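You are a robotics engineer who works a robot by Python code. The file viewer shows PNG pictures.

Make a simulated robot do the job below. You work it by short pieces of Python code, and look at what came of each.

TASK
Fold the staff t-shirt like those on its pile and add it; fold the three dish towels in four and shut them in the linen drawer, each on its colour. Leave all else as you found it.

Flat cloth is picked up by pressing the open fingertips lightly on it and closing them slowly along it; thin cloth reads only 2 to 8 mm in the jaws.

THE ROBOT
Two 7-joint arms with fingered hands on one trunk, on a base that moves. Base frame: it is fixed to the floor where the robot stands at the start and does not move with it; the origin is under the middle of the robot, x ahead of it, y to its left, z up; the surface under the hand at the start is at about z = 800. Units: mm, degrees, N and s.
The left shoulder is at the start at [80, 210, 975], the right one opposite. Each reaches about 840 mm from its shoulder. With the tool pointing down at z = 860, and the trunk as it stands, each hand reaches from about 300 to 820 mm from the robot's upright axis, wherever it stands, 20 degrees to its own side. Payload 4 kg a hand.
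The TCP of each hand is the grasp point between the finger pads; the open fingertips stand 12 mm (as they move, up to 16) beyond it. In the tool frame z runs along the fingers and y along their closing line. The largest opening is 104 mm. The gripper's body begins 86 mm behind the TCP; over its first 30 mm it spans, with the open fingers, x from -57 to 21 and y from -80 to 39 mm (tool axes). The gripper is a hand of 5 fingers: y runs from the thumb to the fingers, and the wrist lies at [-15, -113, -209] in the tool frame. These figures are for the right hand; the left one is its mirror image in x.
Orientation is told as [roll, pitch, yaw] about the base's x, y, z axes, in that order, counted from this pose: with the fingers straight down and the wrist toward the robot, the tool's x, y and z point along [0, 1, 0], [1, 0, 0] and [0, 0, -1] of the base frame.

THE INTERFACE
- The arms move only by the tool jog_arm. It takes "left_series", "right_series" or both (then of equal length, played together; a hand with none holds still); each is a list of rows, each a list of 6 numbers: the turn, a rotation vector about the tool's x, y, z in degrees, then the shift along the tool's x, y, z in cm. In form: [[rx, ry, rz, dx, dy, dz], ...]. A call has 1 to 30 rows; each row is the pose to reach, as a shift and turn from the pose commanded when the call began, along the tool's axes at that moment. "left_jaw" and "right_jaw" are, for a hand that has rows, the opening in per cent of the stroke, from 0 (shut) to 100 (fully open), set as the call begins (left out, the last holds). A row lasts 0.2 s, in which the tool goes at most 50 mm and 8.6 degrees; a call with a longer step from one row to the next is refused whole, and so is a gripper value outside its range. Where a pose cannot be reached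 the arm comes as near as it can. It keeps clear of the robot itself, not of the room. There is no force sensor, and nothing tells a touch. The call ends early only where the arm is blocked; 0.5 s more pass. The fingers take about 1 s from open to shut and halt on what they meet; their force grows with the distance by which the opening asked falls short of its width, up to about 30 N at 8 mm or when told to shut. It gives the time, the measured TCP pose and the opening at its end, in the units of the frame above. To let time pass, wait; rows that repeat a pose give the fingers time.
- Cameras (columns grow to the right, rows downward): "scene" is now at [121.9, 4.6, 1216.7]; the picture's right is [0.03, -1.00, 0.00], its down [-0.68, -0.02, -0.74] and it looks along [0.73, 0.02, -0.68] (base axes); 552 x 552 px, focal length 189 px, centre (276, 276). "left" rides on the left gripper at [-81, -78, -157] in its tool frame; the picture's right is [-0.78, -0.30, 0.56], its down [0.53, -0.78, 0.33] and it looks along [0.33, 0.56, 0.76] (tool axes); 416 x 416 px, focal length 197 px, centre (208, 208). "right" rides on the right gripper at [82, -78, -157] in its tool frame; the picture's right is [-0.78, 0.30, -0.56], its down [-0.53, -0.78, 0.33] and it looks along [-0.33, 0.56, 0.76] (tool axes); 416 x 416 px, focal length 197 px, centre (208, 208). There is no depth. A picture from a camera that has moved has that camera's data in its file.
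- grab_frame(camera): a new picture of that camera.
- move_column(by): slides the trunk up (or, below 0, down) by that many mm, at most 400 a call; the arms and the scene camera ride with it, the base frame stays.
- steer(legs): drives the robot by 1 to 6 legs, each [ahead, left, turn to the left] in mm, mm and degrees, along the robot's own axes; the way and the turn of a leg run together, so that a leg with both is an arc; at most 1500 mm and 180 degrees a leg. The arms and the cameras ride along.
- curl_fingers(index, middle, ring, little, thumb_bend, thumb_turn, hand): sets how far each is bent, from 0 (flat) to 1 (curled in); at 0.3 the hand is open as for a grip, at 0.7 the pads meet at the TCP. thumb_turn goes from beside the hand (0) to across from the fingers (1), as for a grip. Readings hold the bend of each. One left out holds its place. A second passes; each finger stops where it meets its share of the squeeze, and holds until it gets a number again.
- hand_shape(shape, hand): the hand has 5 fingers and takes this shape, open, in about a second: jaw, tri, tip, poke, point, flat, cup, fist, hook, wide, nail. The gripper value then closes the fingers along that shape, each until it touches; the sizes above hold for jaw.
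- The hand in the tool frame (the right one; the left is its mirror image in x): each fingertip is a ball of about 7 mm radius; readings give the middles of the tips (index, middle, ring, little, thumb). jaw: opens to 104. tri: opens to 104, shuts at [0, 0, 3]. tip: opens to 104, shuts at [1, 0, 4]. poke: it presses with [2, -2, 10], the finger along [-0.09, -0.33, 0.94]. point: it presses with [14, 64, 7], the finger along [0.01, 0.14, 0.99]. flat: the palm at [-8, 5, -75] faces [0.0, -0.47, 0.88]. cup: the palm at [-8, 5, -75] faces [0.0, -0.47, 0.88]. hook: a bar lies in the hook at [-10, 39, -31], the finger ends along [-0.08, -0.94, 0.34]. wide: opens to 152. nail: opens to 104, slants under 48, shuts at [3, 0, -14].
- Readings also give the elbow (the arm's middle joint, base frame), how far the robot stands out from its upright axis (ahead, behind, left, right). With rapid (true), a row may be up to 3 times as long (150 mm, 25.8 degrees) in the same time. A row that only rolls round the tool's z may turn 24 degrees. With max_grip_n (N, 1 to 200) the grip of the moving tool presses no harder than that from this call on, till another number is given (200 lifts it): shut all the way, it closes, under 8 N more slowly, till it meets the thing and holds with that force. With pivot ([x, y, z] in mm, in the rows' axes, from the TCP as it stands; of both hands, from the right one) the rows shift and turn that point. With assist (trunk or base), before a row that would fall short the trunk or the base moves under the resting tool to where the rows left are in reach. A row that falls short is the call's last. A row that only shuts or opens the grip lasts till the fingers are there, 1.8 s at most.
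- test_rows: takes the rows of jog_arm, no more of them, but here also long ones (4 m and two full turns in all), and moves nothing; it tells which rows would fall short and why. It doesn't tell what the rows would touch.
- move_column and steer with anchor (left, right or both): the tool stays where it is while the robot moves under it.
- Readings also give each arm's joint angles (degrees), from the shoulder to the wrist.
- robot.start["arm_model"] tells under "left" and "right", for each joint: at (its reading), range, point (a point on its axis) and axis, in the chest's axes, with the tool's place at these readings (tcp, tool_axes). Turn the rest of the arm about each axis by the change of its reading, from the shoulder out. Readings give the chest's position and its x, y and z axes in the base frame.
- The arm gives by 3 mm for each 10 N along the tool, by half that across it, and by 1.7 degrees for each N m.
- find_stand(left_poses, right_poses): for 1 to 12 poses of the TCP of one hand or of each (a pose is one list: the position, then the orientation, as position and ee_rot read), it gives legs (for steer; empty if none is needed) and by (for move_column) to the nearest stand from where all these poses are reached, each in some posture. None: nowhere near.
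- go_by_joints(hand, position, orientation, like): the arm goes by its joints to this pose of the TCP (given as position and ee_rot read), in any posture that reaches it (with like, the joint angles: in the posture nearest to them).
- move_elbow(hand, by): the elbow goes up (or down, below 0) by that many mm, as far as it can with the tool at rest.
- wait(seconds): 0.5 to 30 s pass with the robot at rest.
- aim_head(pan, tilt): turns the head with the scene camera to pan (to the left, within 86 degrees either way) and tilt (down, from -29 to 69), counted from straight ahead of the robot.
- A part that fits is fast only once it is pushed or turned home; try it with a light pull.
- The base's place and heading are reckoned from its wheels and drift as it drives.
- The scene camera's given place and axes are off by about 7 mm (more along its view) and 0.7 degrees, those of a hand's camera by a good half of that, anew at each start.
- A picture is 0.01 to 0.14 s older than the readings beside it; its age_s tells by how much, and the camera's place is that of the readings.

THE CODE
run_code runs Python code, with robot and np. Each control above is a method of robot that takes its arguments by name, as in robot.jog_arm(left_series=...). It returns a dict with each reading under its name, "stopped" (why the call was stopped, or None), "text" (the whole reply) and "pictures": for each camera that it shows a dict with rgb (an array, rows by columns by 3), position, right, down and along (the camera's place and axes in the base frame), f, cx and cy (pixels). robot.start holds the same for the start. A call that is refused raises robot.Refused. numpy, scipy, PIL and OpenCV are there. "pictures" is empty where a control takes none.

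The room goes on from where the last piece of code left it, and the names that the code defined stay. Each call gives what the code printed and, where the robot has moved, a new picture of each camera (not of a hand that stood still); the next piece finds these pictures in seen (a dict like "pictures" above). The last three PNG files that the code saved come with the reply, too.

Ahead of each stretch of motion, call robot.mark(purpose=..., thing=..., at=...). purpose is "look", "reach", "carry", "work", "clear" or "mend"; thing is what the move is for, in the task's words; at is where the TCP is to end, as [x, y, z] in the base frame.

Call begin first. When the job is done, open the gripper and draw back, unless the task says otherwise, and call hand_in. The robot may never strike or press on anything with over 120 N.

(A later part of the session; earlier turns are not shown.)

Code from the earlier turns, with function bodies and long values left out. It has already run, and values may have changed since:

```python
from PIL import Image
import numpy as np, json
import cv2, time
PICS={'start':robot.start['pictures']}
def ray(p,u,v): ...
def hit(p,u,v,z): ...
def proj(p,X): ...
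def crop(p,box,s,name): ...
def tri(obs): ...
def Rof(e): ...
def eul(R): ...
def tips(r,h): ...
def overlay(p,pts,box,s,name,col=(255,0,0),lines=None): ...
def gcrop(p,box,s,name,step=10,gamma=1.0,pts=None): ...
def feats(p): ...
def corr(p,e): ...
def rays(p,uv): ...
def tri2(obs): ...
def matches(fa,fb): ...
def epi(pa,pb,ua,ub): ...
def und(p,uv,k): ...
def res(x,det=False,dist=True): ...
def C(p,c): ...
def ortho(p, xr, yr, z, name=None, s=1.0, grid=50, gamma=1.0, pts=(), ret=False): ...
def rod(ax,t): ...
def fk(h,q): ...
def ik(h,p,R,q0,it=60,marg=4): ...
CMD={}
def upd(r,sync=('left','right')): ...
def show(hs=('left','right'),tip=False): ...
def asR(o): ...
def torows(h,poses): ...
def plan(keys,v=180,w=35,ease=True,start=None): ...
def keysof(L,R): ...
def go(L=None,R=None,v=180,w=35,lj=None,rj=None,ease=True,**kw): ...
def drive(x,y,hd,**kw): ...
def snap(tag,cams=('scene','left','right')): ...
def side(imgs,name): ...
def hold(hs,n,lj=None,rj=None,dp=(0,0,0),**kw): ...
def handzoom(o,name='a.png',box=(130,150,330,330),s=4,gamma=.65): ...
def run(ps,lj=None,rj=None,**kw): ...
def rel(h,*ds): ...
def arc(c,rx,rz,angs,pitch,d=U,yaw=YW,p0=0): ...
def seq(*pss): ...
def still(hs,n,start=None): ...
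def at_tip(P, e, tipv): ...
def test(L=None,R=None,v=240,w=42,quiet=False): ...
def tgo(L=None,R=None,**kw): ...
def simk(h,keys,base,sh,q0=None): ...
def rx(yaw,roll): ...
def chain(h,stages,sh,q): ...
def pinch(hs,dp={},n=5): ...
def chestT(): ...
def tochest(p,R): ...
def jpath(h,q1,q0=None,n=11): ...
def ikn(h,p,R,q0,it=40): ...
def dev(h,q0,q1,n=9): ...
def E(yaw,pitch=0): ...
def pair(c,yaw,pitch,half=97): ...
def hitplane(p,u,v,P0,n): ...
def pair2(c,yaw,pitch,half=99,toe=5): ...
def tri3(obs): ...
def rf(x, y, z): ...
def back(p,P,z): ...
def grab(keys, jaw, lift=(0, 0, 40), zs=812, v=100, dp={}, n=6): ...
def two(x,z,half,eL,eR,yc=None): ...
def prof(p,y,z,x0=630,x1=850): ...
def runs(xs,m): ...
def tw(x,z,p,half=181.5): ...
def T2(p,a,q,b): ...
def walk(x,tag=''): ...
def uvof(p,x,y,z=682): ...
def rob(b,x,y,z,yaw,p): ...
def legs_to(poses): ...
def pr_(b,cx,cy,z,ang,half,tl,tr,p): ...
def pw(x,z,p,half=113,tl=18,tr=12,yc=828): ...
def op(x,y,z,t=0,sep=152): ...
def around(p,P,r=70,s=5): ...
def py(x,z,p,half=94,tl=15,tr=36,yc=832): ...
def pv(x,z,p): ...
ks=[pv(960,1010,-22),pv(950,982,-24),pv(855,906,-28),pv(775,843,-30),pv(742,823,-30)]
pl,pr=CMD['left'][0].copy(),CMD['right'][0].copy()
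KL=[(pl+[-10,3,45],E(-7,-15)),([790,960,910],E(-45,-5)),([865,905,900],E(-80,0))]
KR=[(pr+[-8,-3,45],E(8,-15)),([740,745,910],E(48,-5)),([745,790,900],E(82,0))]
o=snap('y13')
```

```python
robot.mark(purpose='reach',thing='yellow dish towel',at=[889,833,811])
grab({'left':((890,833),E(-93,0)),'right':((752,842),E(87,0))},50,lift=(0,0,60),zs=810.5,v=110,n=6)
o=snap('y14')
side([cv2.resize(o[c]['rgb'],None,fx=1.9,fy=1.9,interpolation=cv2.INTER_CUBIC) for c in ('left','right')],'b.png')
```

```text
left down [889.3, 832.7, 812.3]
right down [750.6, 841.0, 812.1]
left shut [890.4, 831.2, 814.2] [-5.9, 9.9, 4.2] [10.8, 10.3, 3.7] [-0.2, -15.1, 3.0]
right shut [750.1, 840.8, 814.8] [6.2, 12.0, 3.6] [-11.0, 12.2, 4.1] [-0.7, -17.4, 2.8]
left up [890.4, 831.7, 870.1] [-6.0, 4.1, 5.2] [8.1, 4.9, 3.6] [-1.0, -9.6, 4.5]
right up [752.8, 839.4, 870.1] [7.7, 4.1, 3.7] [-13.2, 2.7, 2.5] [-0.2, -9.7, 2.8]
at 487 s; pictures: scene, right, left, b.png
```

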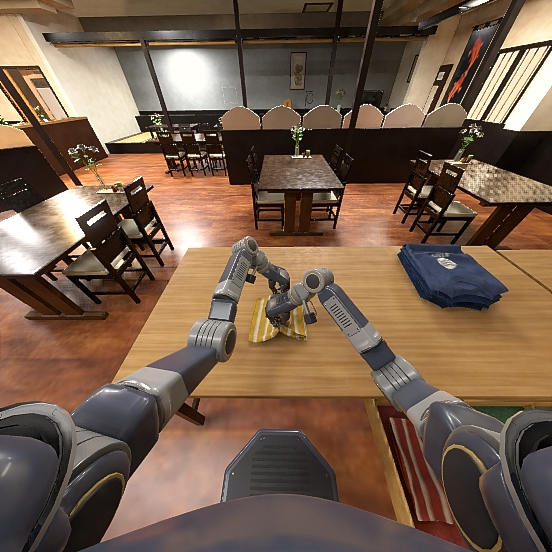

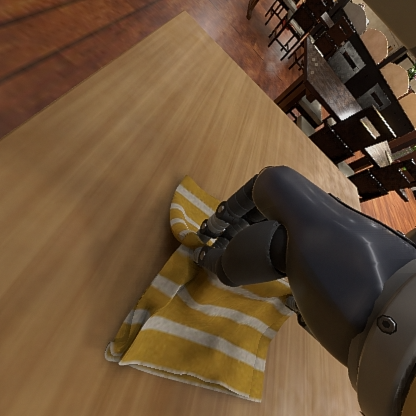

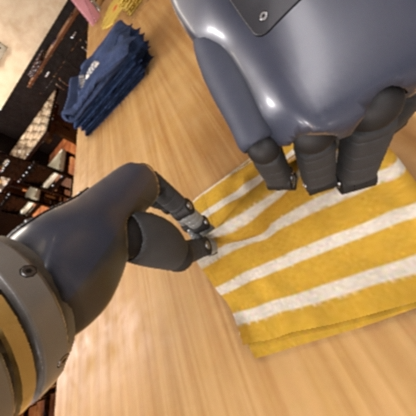

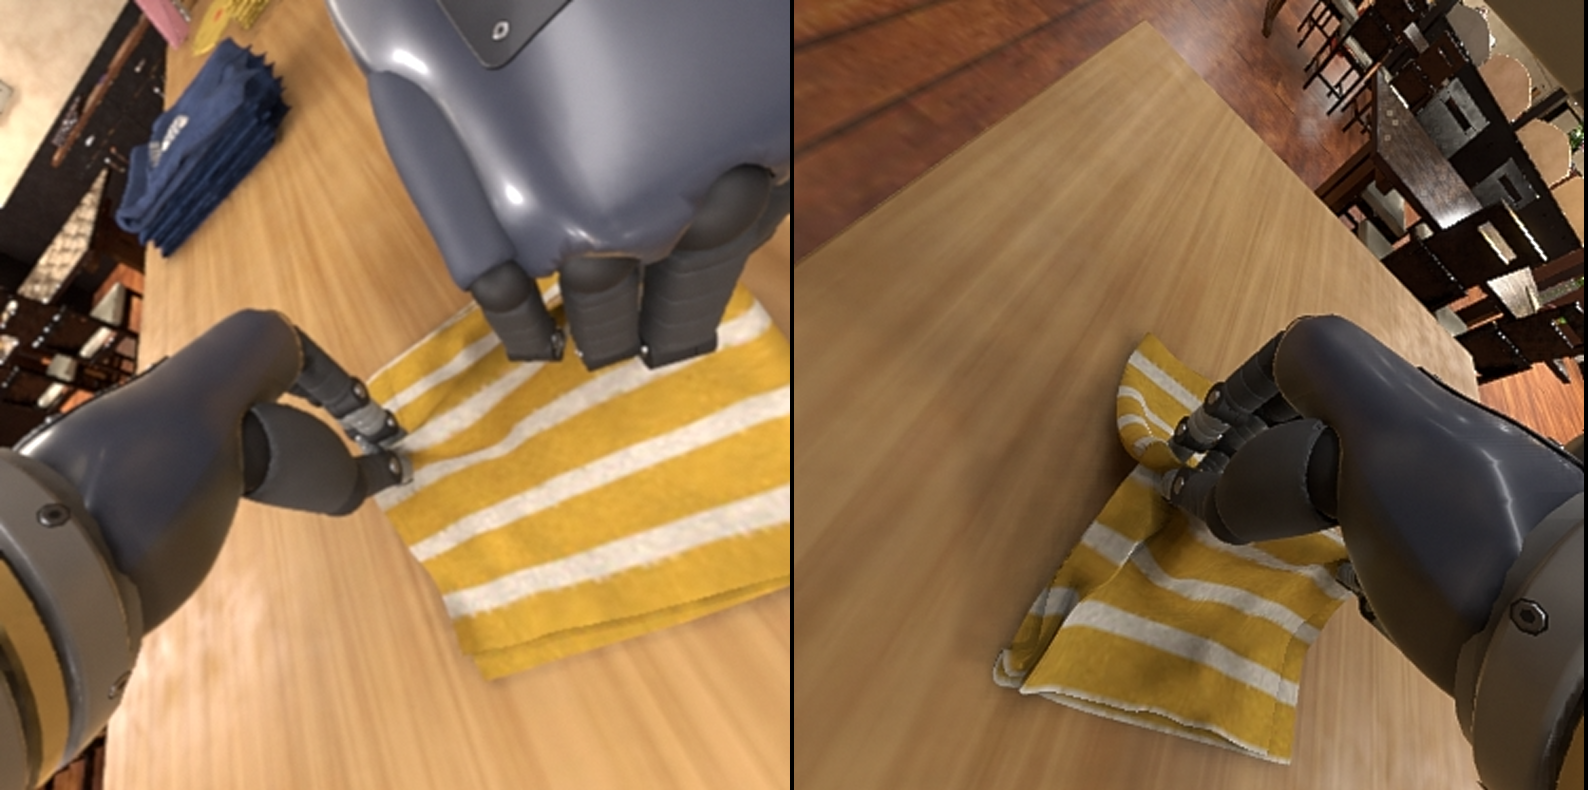

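```python
robot.mark(purpose='work',thing='yellow dish towel',at=[885,835,975])
tgo([([891,834,925],E(-92,0)),([885,835,975],E(-91,0))],[([751,840,925],E(88,0)),([745,838,975],E(89,0))],v=110)
o=snap('y15')
side([cv2.resize(o[c]['rgb'],None,fx=1.9,fy=1.9,interpolation=cv2.INTER_CUBIC) for c in ('left','right')],'b.png')
gcrop(o['scene'],(215,245,345,345),7,'a.png',gamma=0.8)
show(['left','right'])
```

```text
left pos [884.7, 833.5, 972.2] cmd [885.0, 835.0, 975.0] rot [0.2, 0.2, -91.3] gap 0.0 elb [630.1, 992.1, 1054.4] q [-11.6, 64.4, 4.0, 47.1, 33.3, -101.8, -70.5]
right pos [745.9, 836.0, 977.3] cmd [745.0, 838.0, 975.0] rot [-0.1, -0.1, 89.0] gap 0.2 elb [580.2, 556.8, 1009.1] q [14.1, 52.2, -43.4, 88.7, 67.8, -96.5, -38.8]
t 488.9 base [287.8, 846.3, -1.3] chest [293.7, 841.1, 1205.0]
at 489 s; pictures: scene, right, left, b.png, a.png
```

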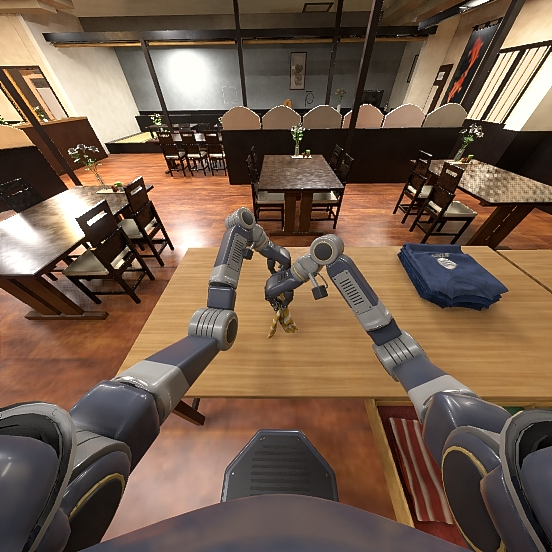

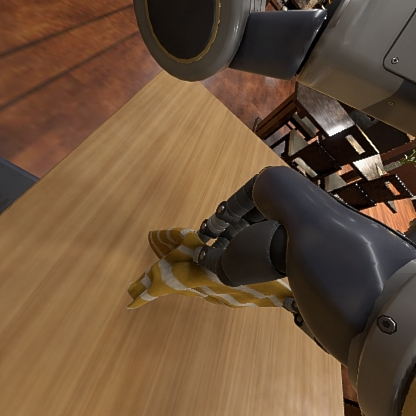

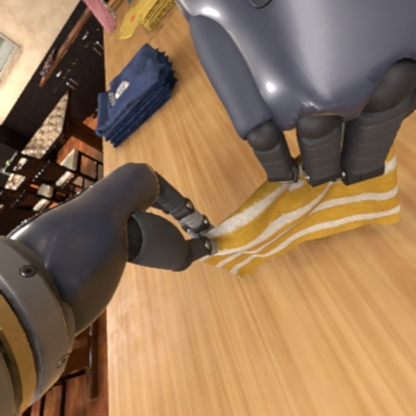

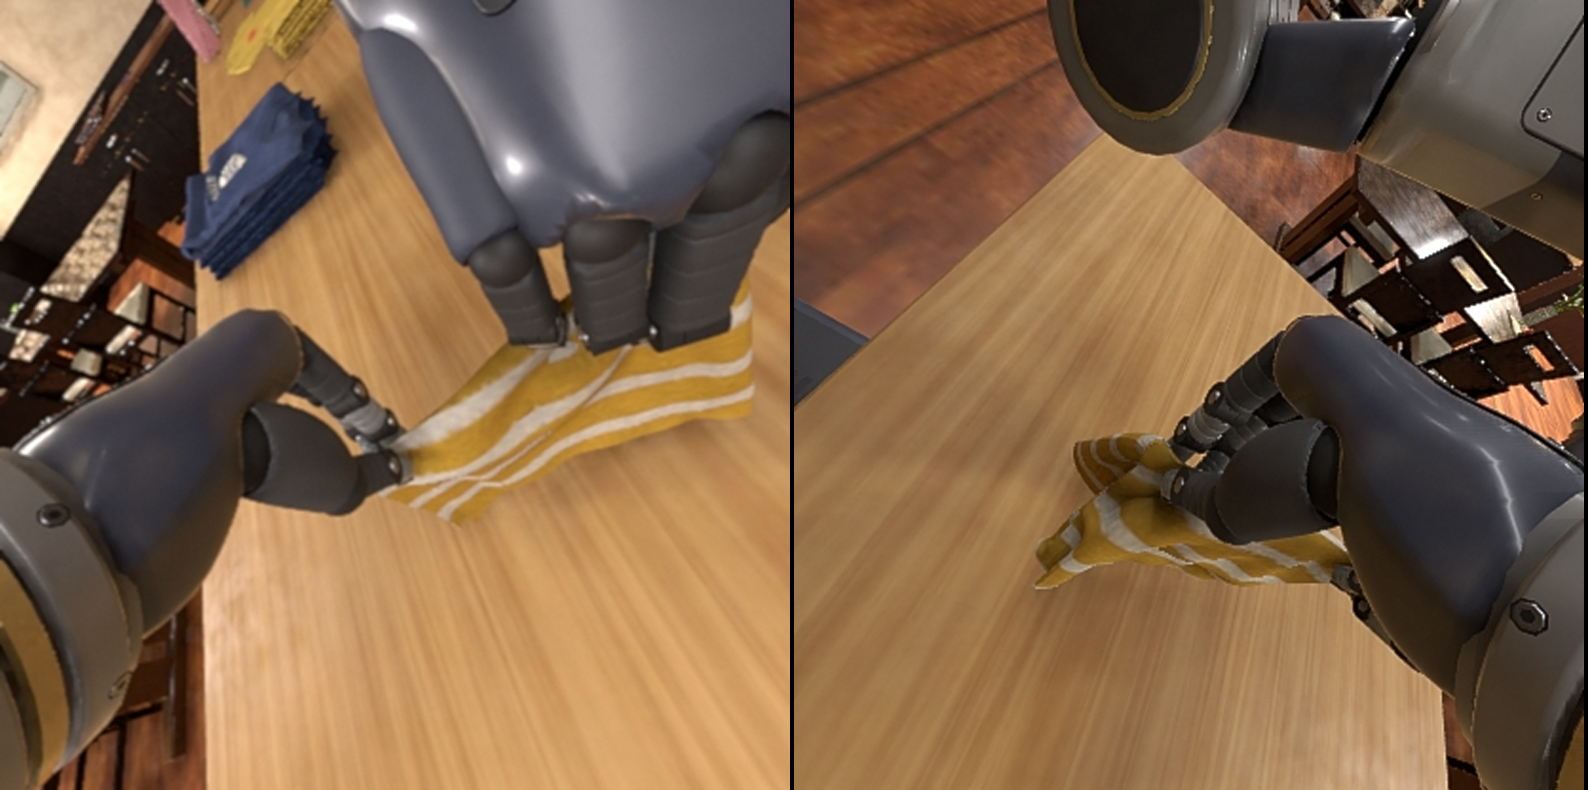

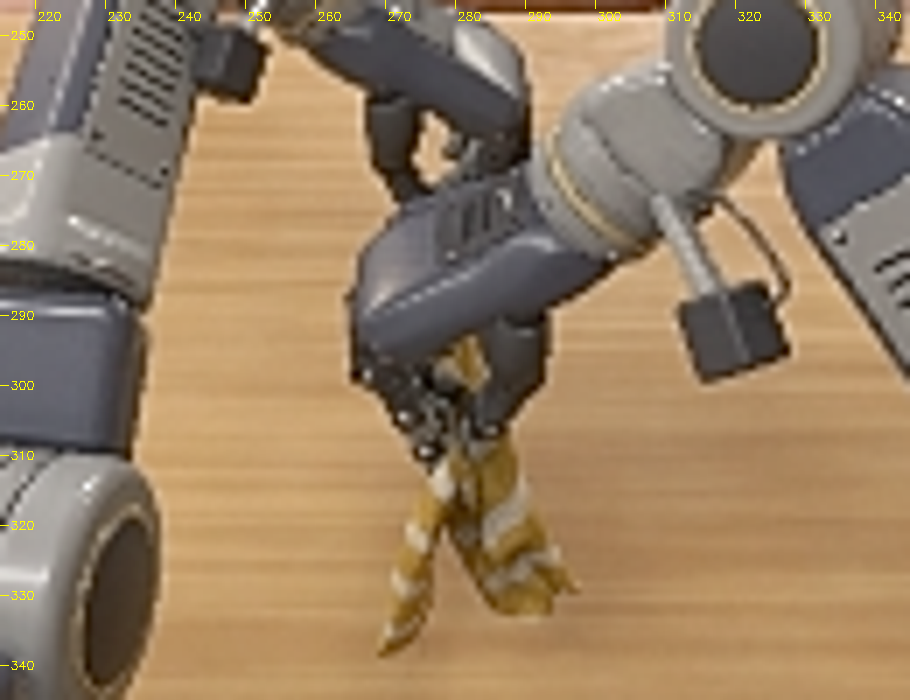

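```python
ALL=list(walk(PICS))
P=np.array([[-360,-120,0],[-360,50,0],[-340,-300,0],[-450,-120,0]],float)
good=[]
for k,p in ALL:
    pos=np.array(p['position']); d=(P-pos)@np.array(p['along']); uv=proj(p,P); n=p['rgb'].shape[0]
    ok=(d>0)&(uv.min(1)>0)&(uv.max(1)<n)
    if ok.sum()>=3: print(k,ok.astype(int),uv[0].round(),pos.round()); good.append((ok.sum(),k,p))
sel=[g for g in good]
ims=[ortho(g[2],(-900,300),(-800,600),0,s=0.28,grid=200) for g in sel[-12:]]
for im,g in zip(ims,sel[-12:]): cv2.putText(im,g[1],(100,40),0,0.6,(0,255,0),2)
while len(ims)%4: ims.append(np.zeros_like(ims[0]))
Image.fromarray(np.vstack([np.hstack(ims[i:i+4]) for i in range(0,len(ims),4)])).save('a.png')
```

```text
/s6/right [1 1 1 1] [114. 386.] [ 700.  399. 1004.]
/t19/right [1 1 1 1] [156. 382.] [809. 795. 990.]
/r0/right [1 1 1 1] [156. 382.] [809. 795. 990.]
/r2/right [1 1 1 0] [154. 407.] [ 784.  798. 1052.]
/r3/right [1 1 1 1] [161. 385.] [ 786.  801. 1027.]
/r4/right [1 1 1 1] [161. 381.] [ 778.  798. 1040.]
at 489 s; pictures: a.png
```

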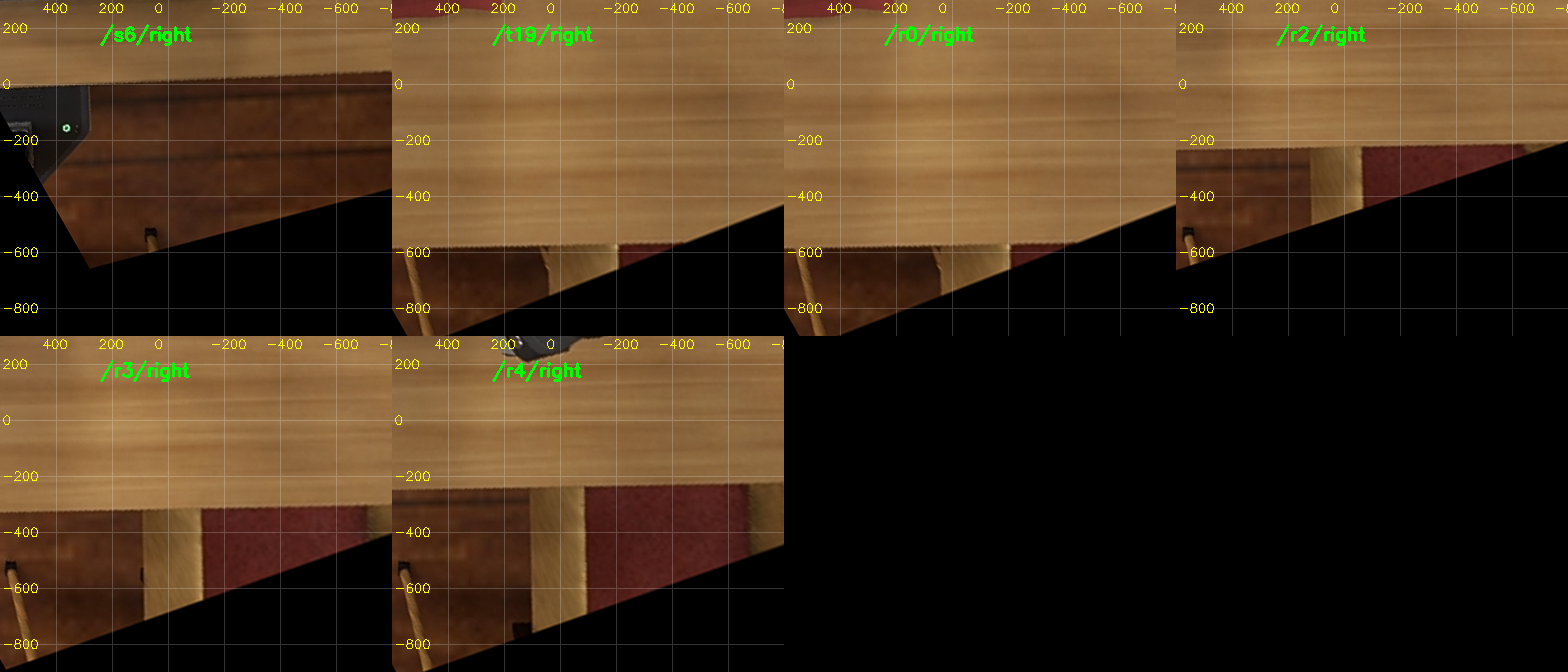

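```python
p=o['scene']
def edge_x(p,y,z=801,x0=480,x1=620):
    xs=np.arange(x0,x1,0.5); X=np.stack([xs,np.full_like(xs,y),np.full_like(xs,z)],-1)[None]; uv=proj(p,X).astype(np.float32)-0.5
    v=cv2.remap(p['rgb'],uv[...,0],uv[...,1],cv2.INTER_LINEAR)[0].astype(float)[:,1]; g=np.gradient(cv2.GaussianBlur(v[None],(0,0),3)[0]); return xs[g.argmax()]
for y in (1350,1300,950,850,750,650): print(y,edge_x(p,y))
ortho(p,(150,700),(350,1450),801,'a.png',s=1.2)
```

```text
1350 604.5
1300 593.0
950 555.0
850 552.0
750 551.0
650 548.5
at 489 s; pictures: a.png
```

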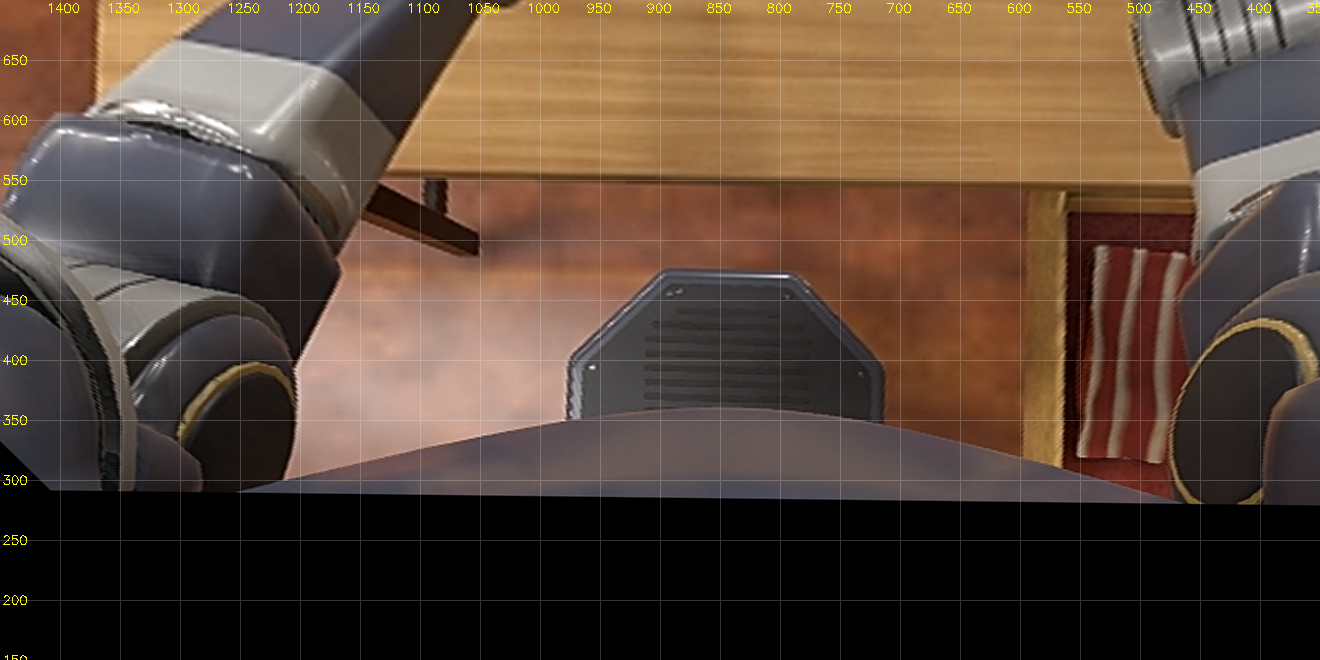

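```python
robot.mark(purpose='carry',thing='yellow dish towel',at=[510,-130,975])
r=upd(robot.steer(legs=legs_to([(-40,770,-1.3),(-80,-120,-1.3)])))
show(['left','right'])
o=snap('y16')
ortho(o['scene'],(150,700),(-400,620),682,'a.png',s=1.5,gamma=0.8)
side([ortho(o[c],(200,620),(-330,110),682,s=1.7,gamma=0.8) for c in ('left','right')],'b.png')
```

```text
left pos [518.8, -104.3, 972.2] cmd [518.8, -104.3, 972.2] rot [0.2, 0.3, -91.9] gap 0.0 elb [264.6, 55.7, 1055.9] q [-11.6, 64.4, 4.0, 47.1, 33.3, -101.8, -70.5]
right pos [380.1, -98.0, 978.3] cmd [380.1, -98.0, 978.3] rot [0.1, 0.0, 88.4] gap 0.2 elb [211.4, -376.3, 1007.9] q [14.1, 52.2, -43.4, 88.6, 67.8, -96.6, -38.9]
t 495.9 base [-76.8, -89.6, -2.1] chest [-72.7, -87.9, 1203.1]
at 496 s; pictures: scene, right, left, a.png, b.png
```

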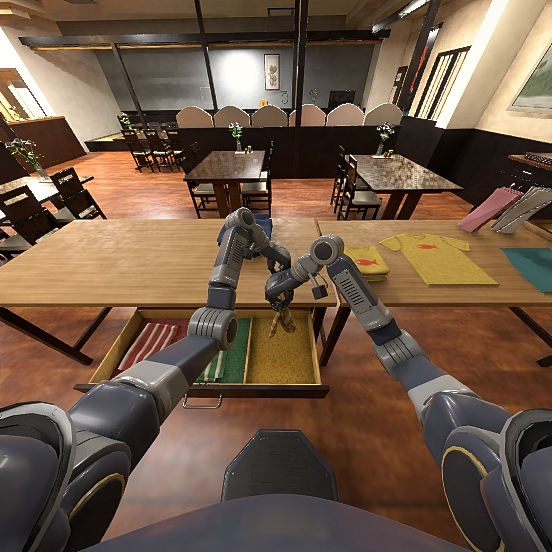

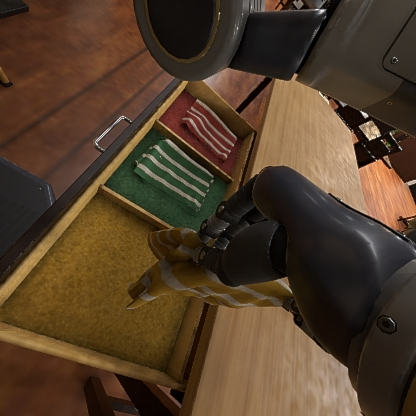

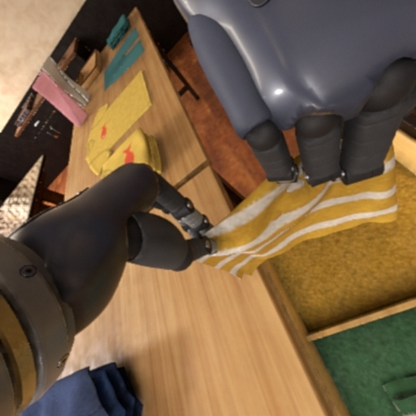

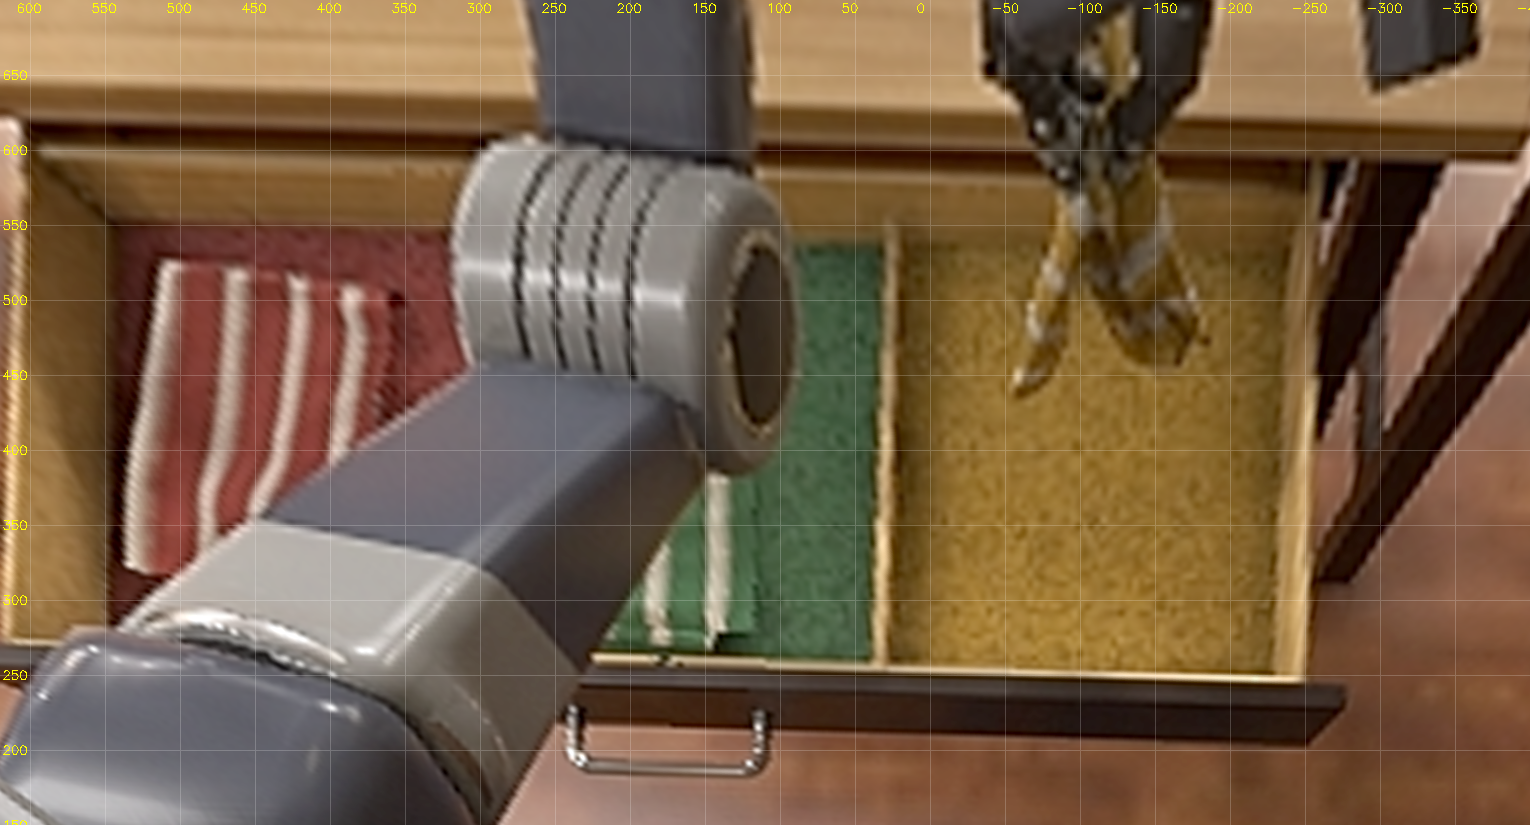

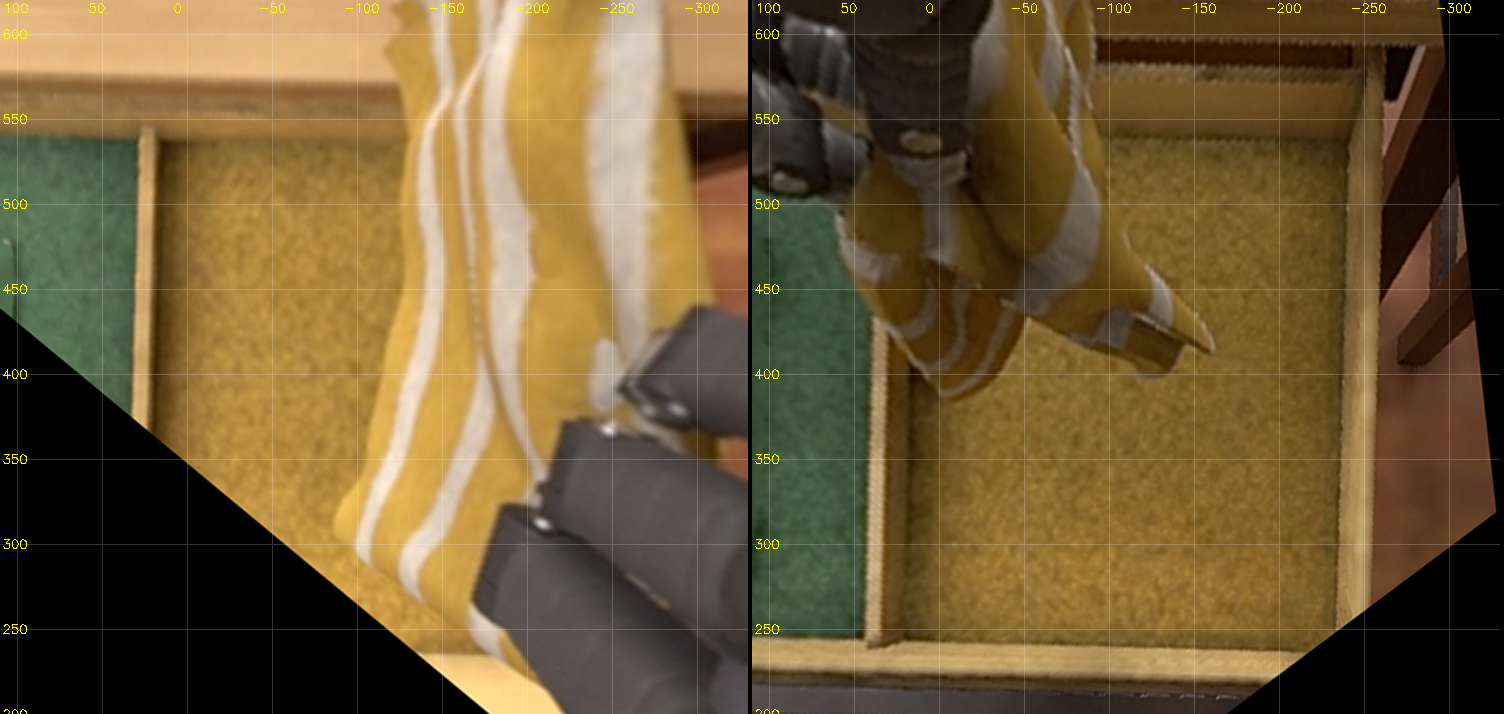

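```python
robot.mark(purpose='carry',thing='yellow dish towel',at=[448,-22,704])
def op2(x,y,z,t=0,sep=140): return ([x+sep,y-4,z],E(-91.6,-t)),([x,y,z],E(88.4,t))
ks=[op2(320,-135,925,3),op2(306,-160,850,7),op2(306,-160,820,9),op2(307,-122,797,11),op2(308,-62,748,14),op2(309,-27,713,15),op2(309,-17,705,15)]
KL=[k[0] for k in ks];KR=[k[1] for k in ks]
if test(KL,KR):
    go(KL,KR,v=[150,120,70,90,100,80,40],w=30)
    show(['left','right'])
    o=snap('y17')
    side([cv2.resize((255*(o[c]['rgb']/255)**0.7).astype(np.uint8),None,fx=1.9,fy=1.9,interpolation=cv2.INTER_CUBIC) for c in ('left','right')],'b.png')
    side([ortho(o[c],(220,560),(-260,50),690,s=2.2,gamma=0.7) for c in ('scene','right')],'a.png')
```

```text
10 rows: every row is in reach
left pos [449.0, -20.9, 705.9] cmd [449.0, -21.0, 705.0] rot [-0.2, -14.9, -91.6] gap 0.0 elb [178.7, 110.4, 951.5] q [0.7, 37.1, 11.4, 35.3, 44.5, -84.4, -108.5]
right pos [310.6, -19.7, 703.7] cmd [309.0, -17.0, 705.0] rot [-0.1, 14.8, 88.3] gap 0.2 elb [144.7, -319.6, 945.5] q [-1.3, 31.8, -60.1, 67.3, 41.0, -67.3, -39.2]
t 500.9 base [-76.8, -89.7, -2.1] chest [-74.1, -87.0, 1203.3]
at 501 s; pictures: scene, right, left, b.png, a.png
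```

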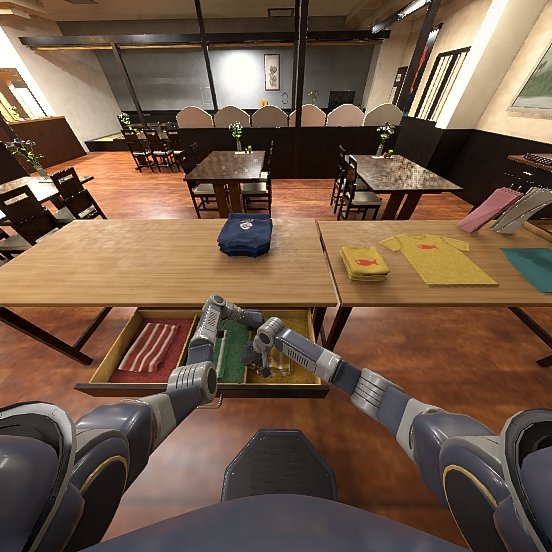

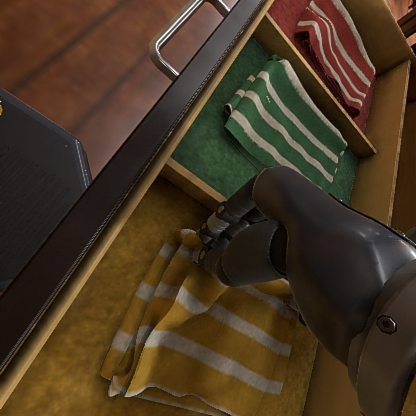

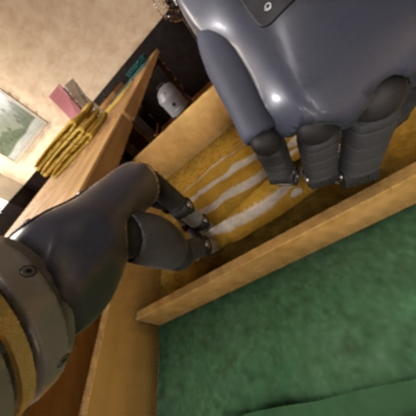

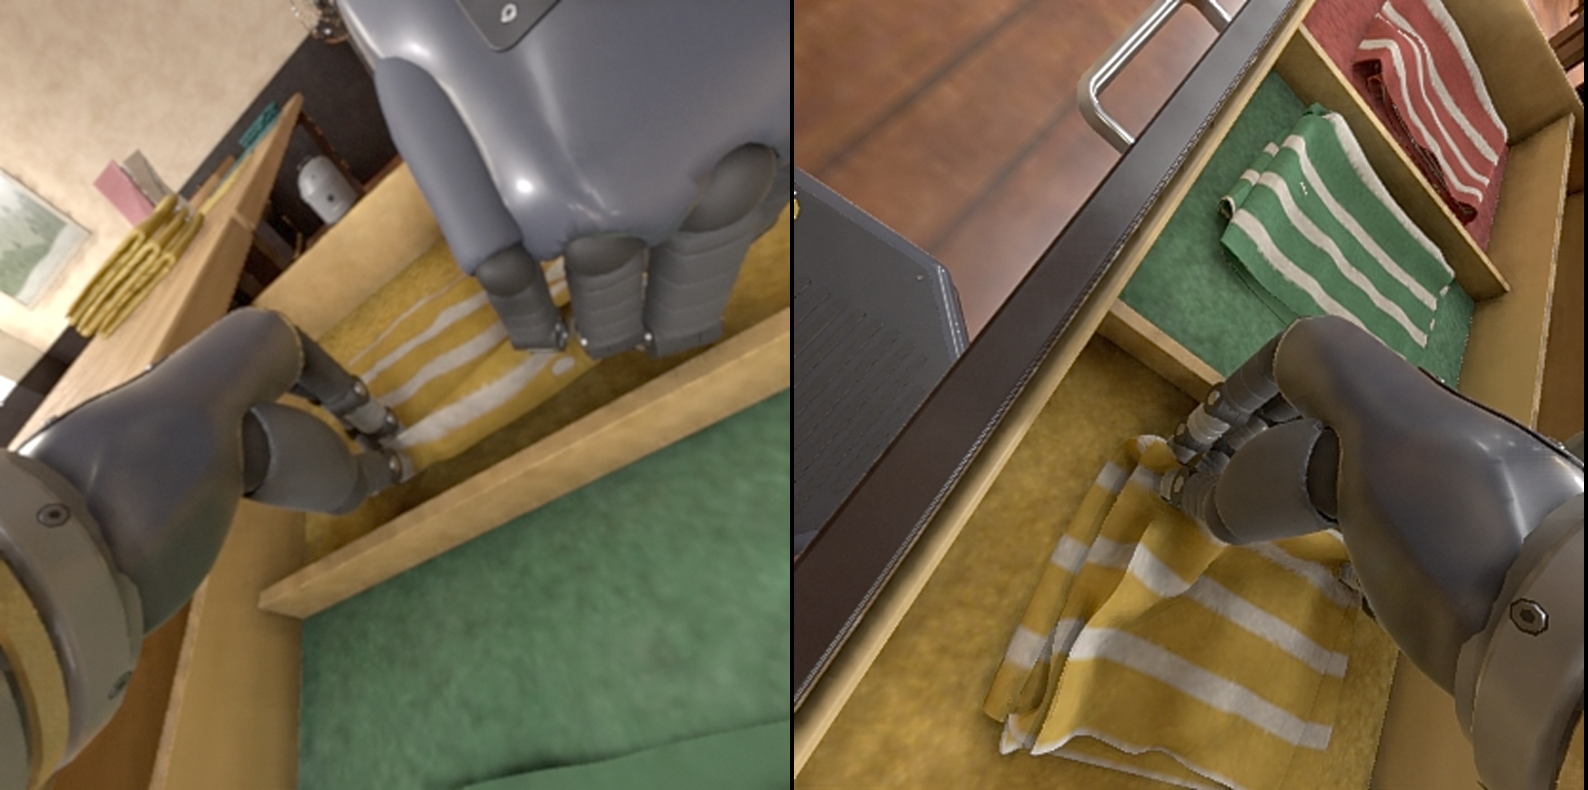

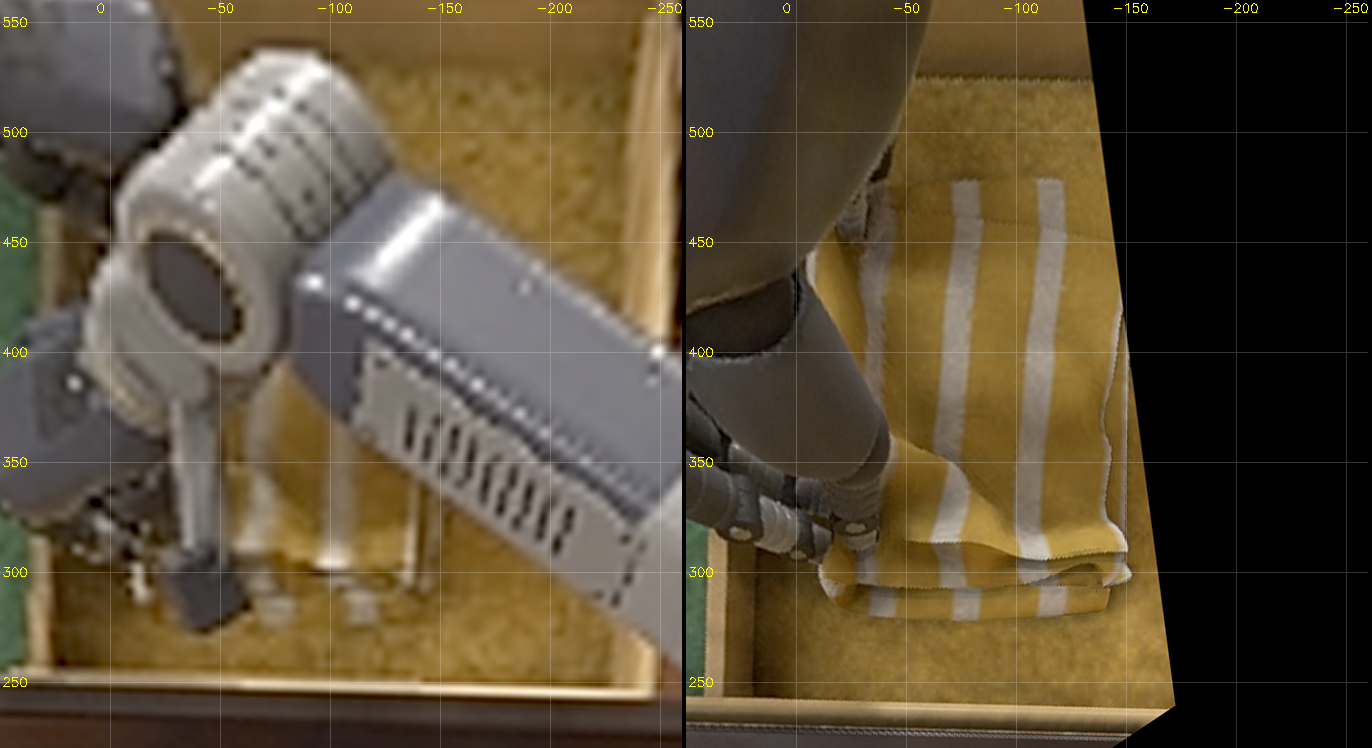

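```python
robot.mark(purpose='clear',thing='yellow dish towel',at=[430,70,920])
k=op2(309,-23,713,8)
go([k[0]],[k[1]],v=15,w=12,lj=35,rj=35)
k=op2(309,-22,750,4)
tgo([k[0],([445,10,830],E(-72,0)),([430,110,910],E(-35,-8))],[k[1],([330,-85,835],E(68,0)),([385,-185,900],E(35,-8))],v=[80,150,170],w=50)
show(['left','right'])
o=snap('y18')
side([ortho(o[c],(230,550),(-250,40),690,s=1.9,gamma=0.7) for c in ('scene','left','right')],'a.png')
side([cv2.resize((255*(o[c]['rgb']/255)**0.7).astype(np.uint8),None,fx=1.9,fy=1.9,interpolation=cv2.INTER_CUBIC) for c in ('left','right')],'b.png')
```

```text
left pos [429.2, 109.8, 907.2] cmd [430.0, 110.0, 910.0] rot [-0.5, -8.2, -34.9] gap 37.0 elb [100.4, 110.2, 918.7] q [0.5, 21.0, 21.0, 104.1, 28.4, -94.5, -44.9]
right pos [384.5, -187.1, 901.0] cmd [385.0, -185.0, 900.0] rot [0.0, -8.3, 34.8] gap 37.6 elb [42.1, -350.9, 909.5] q [32.5, 15.7, -44.1, 112.5, 26.7, -79.7, -16.2]
t 505.8 base [-76.8, -89.7, -2.1] chest [-74.7, -88.1, 1203.7]
at 506 s; pictures: scene, right, left, a.png, b.png
```

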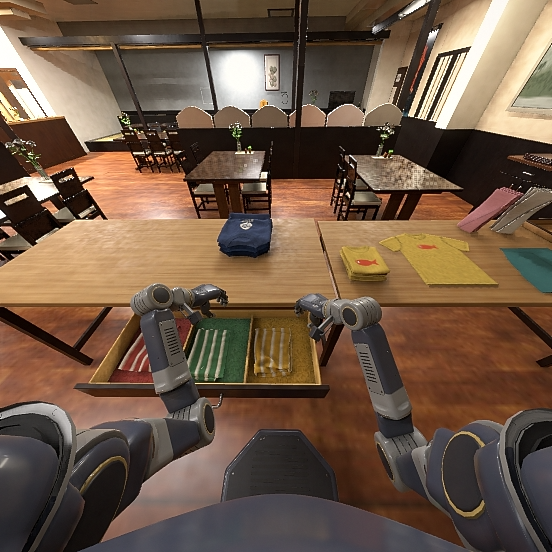

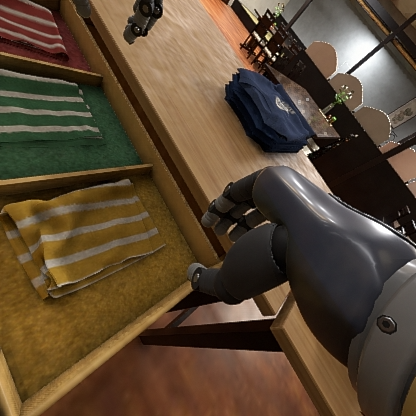

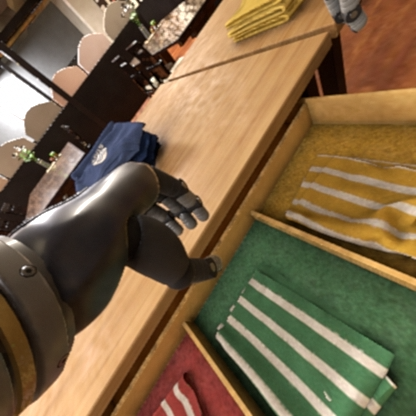

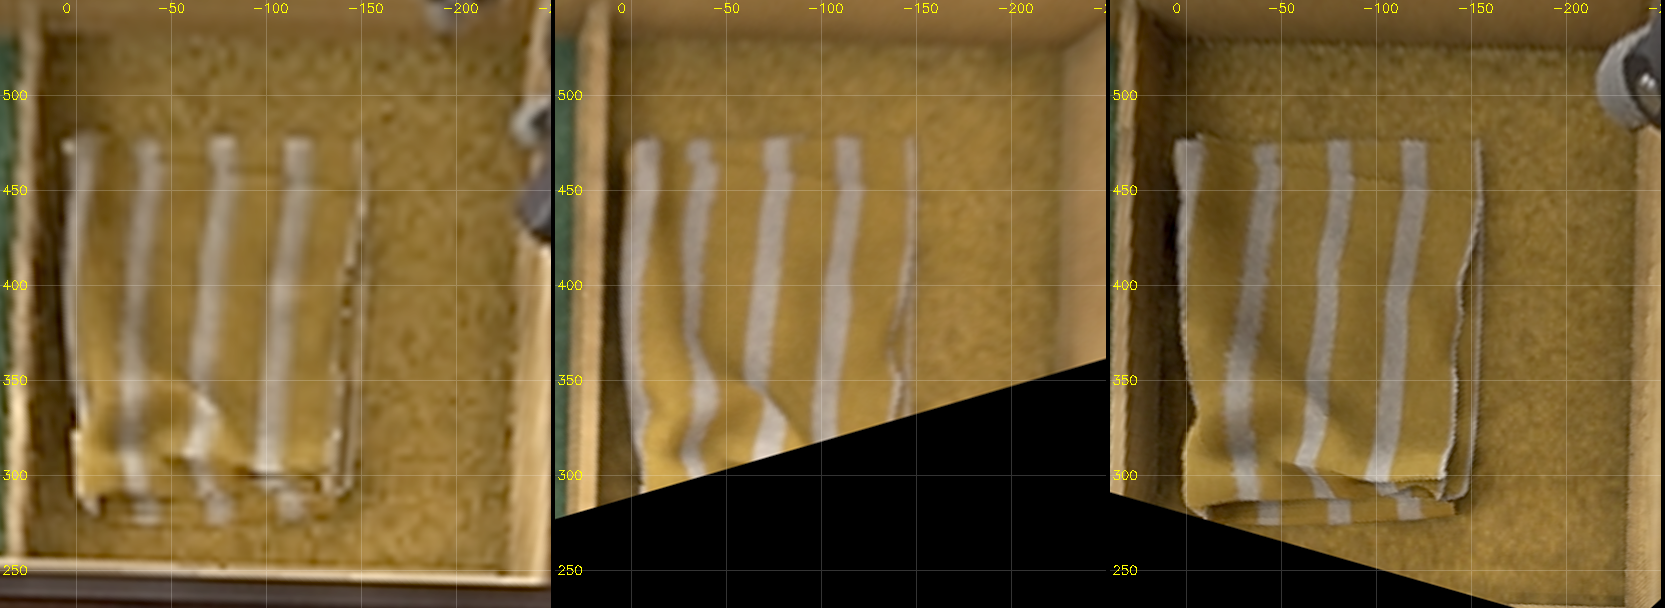

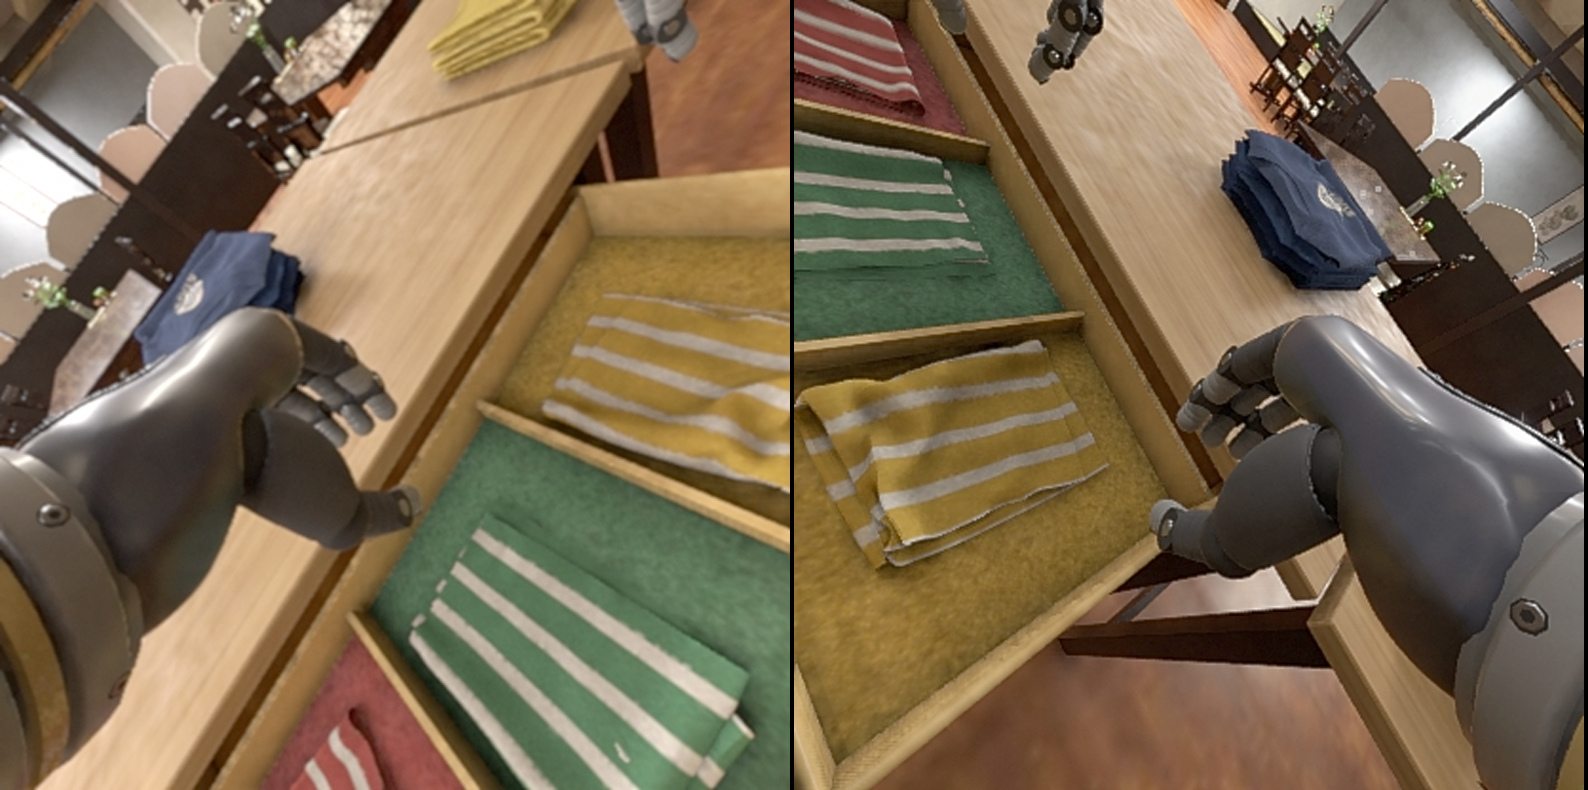

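```python
def gam(a,g=0.6): return (255*(a/255.)**g).astype(np.uint8)
a=gam(cv2.resize(PICS['y17']['right']['rgb'][0:130,260:400],None,fx=6,fy=6,interpolation=cv2.INTER_CUBIC))
b=gam(cv2.resize(PICS['g15']['right']['rgb'][65:195,235:375],None,fx=6,fy=6,interpolation=cv2.INTER_CUBIC))
side([a,b],'a.png')
a=gam(cv2.resize(PICS['g16']['right']['rgb'][65:195,0:140],None,fx=6,fy=6,interpolation=cv2.INTER_CUBIC))
b=gam(cv2.resize(PICS['y16']['right']['rgb'][85:215,115:255],None,fx=6,fy=6,interpolation=cv2.INTER_CUBIC))
side([a,b],'b.png')
side([ortho(PICS[k][c],(280,550),(320,560),686,s=2.2,gamma=0.65,grid=25) for k,c in (('g16','scene'),('g16','left'),('g15','right'))],'c.png')
```

```text
at 506 s; pictures: a.png, b.png, c.png
```

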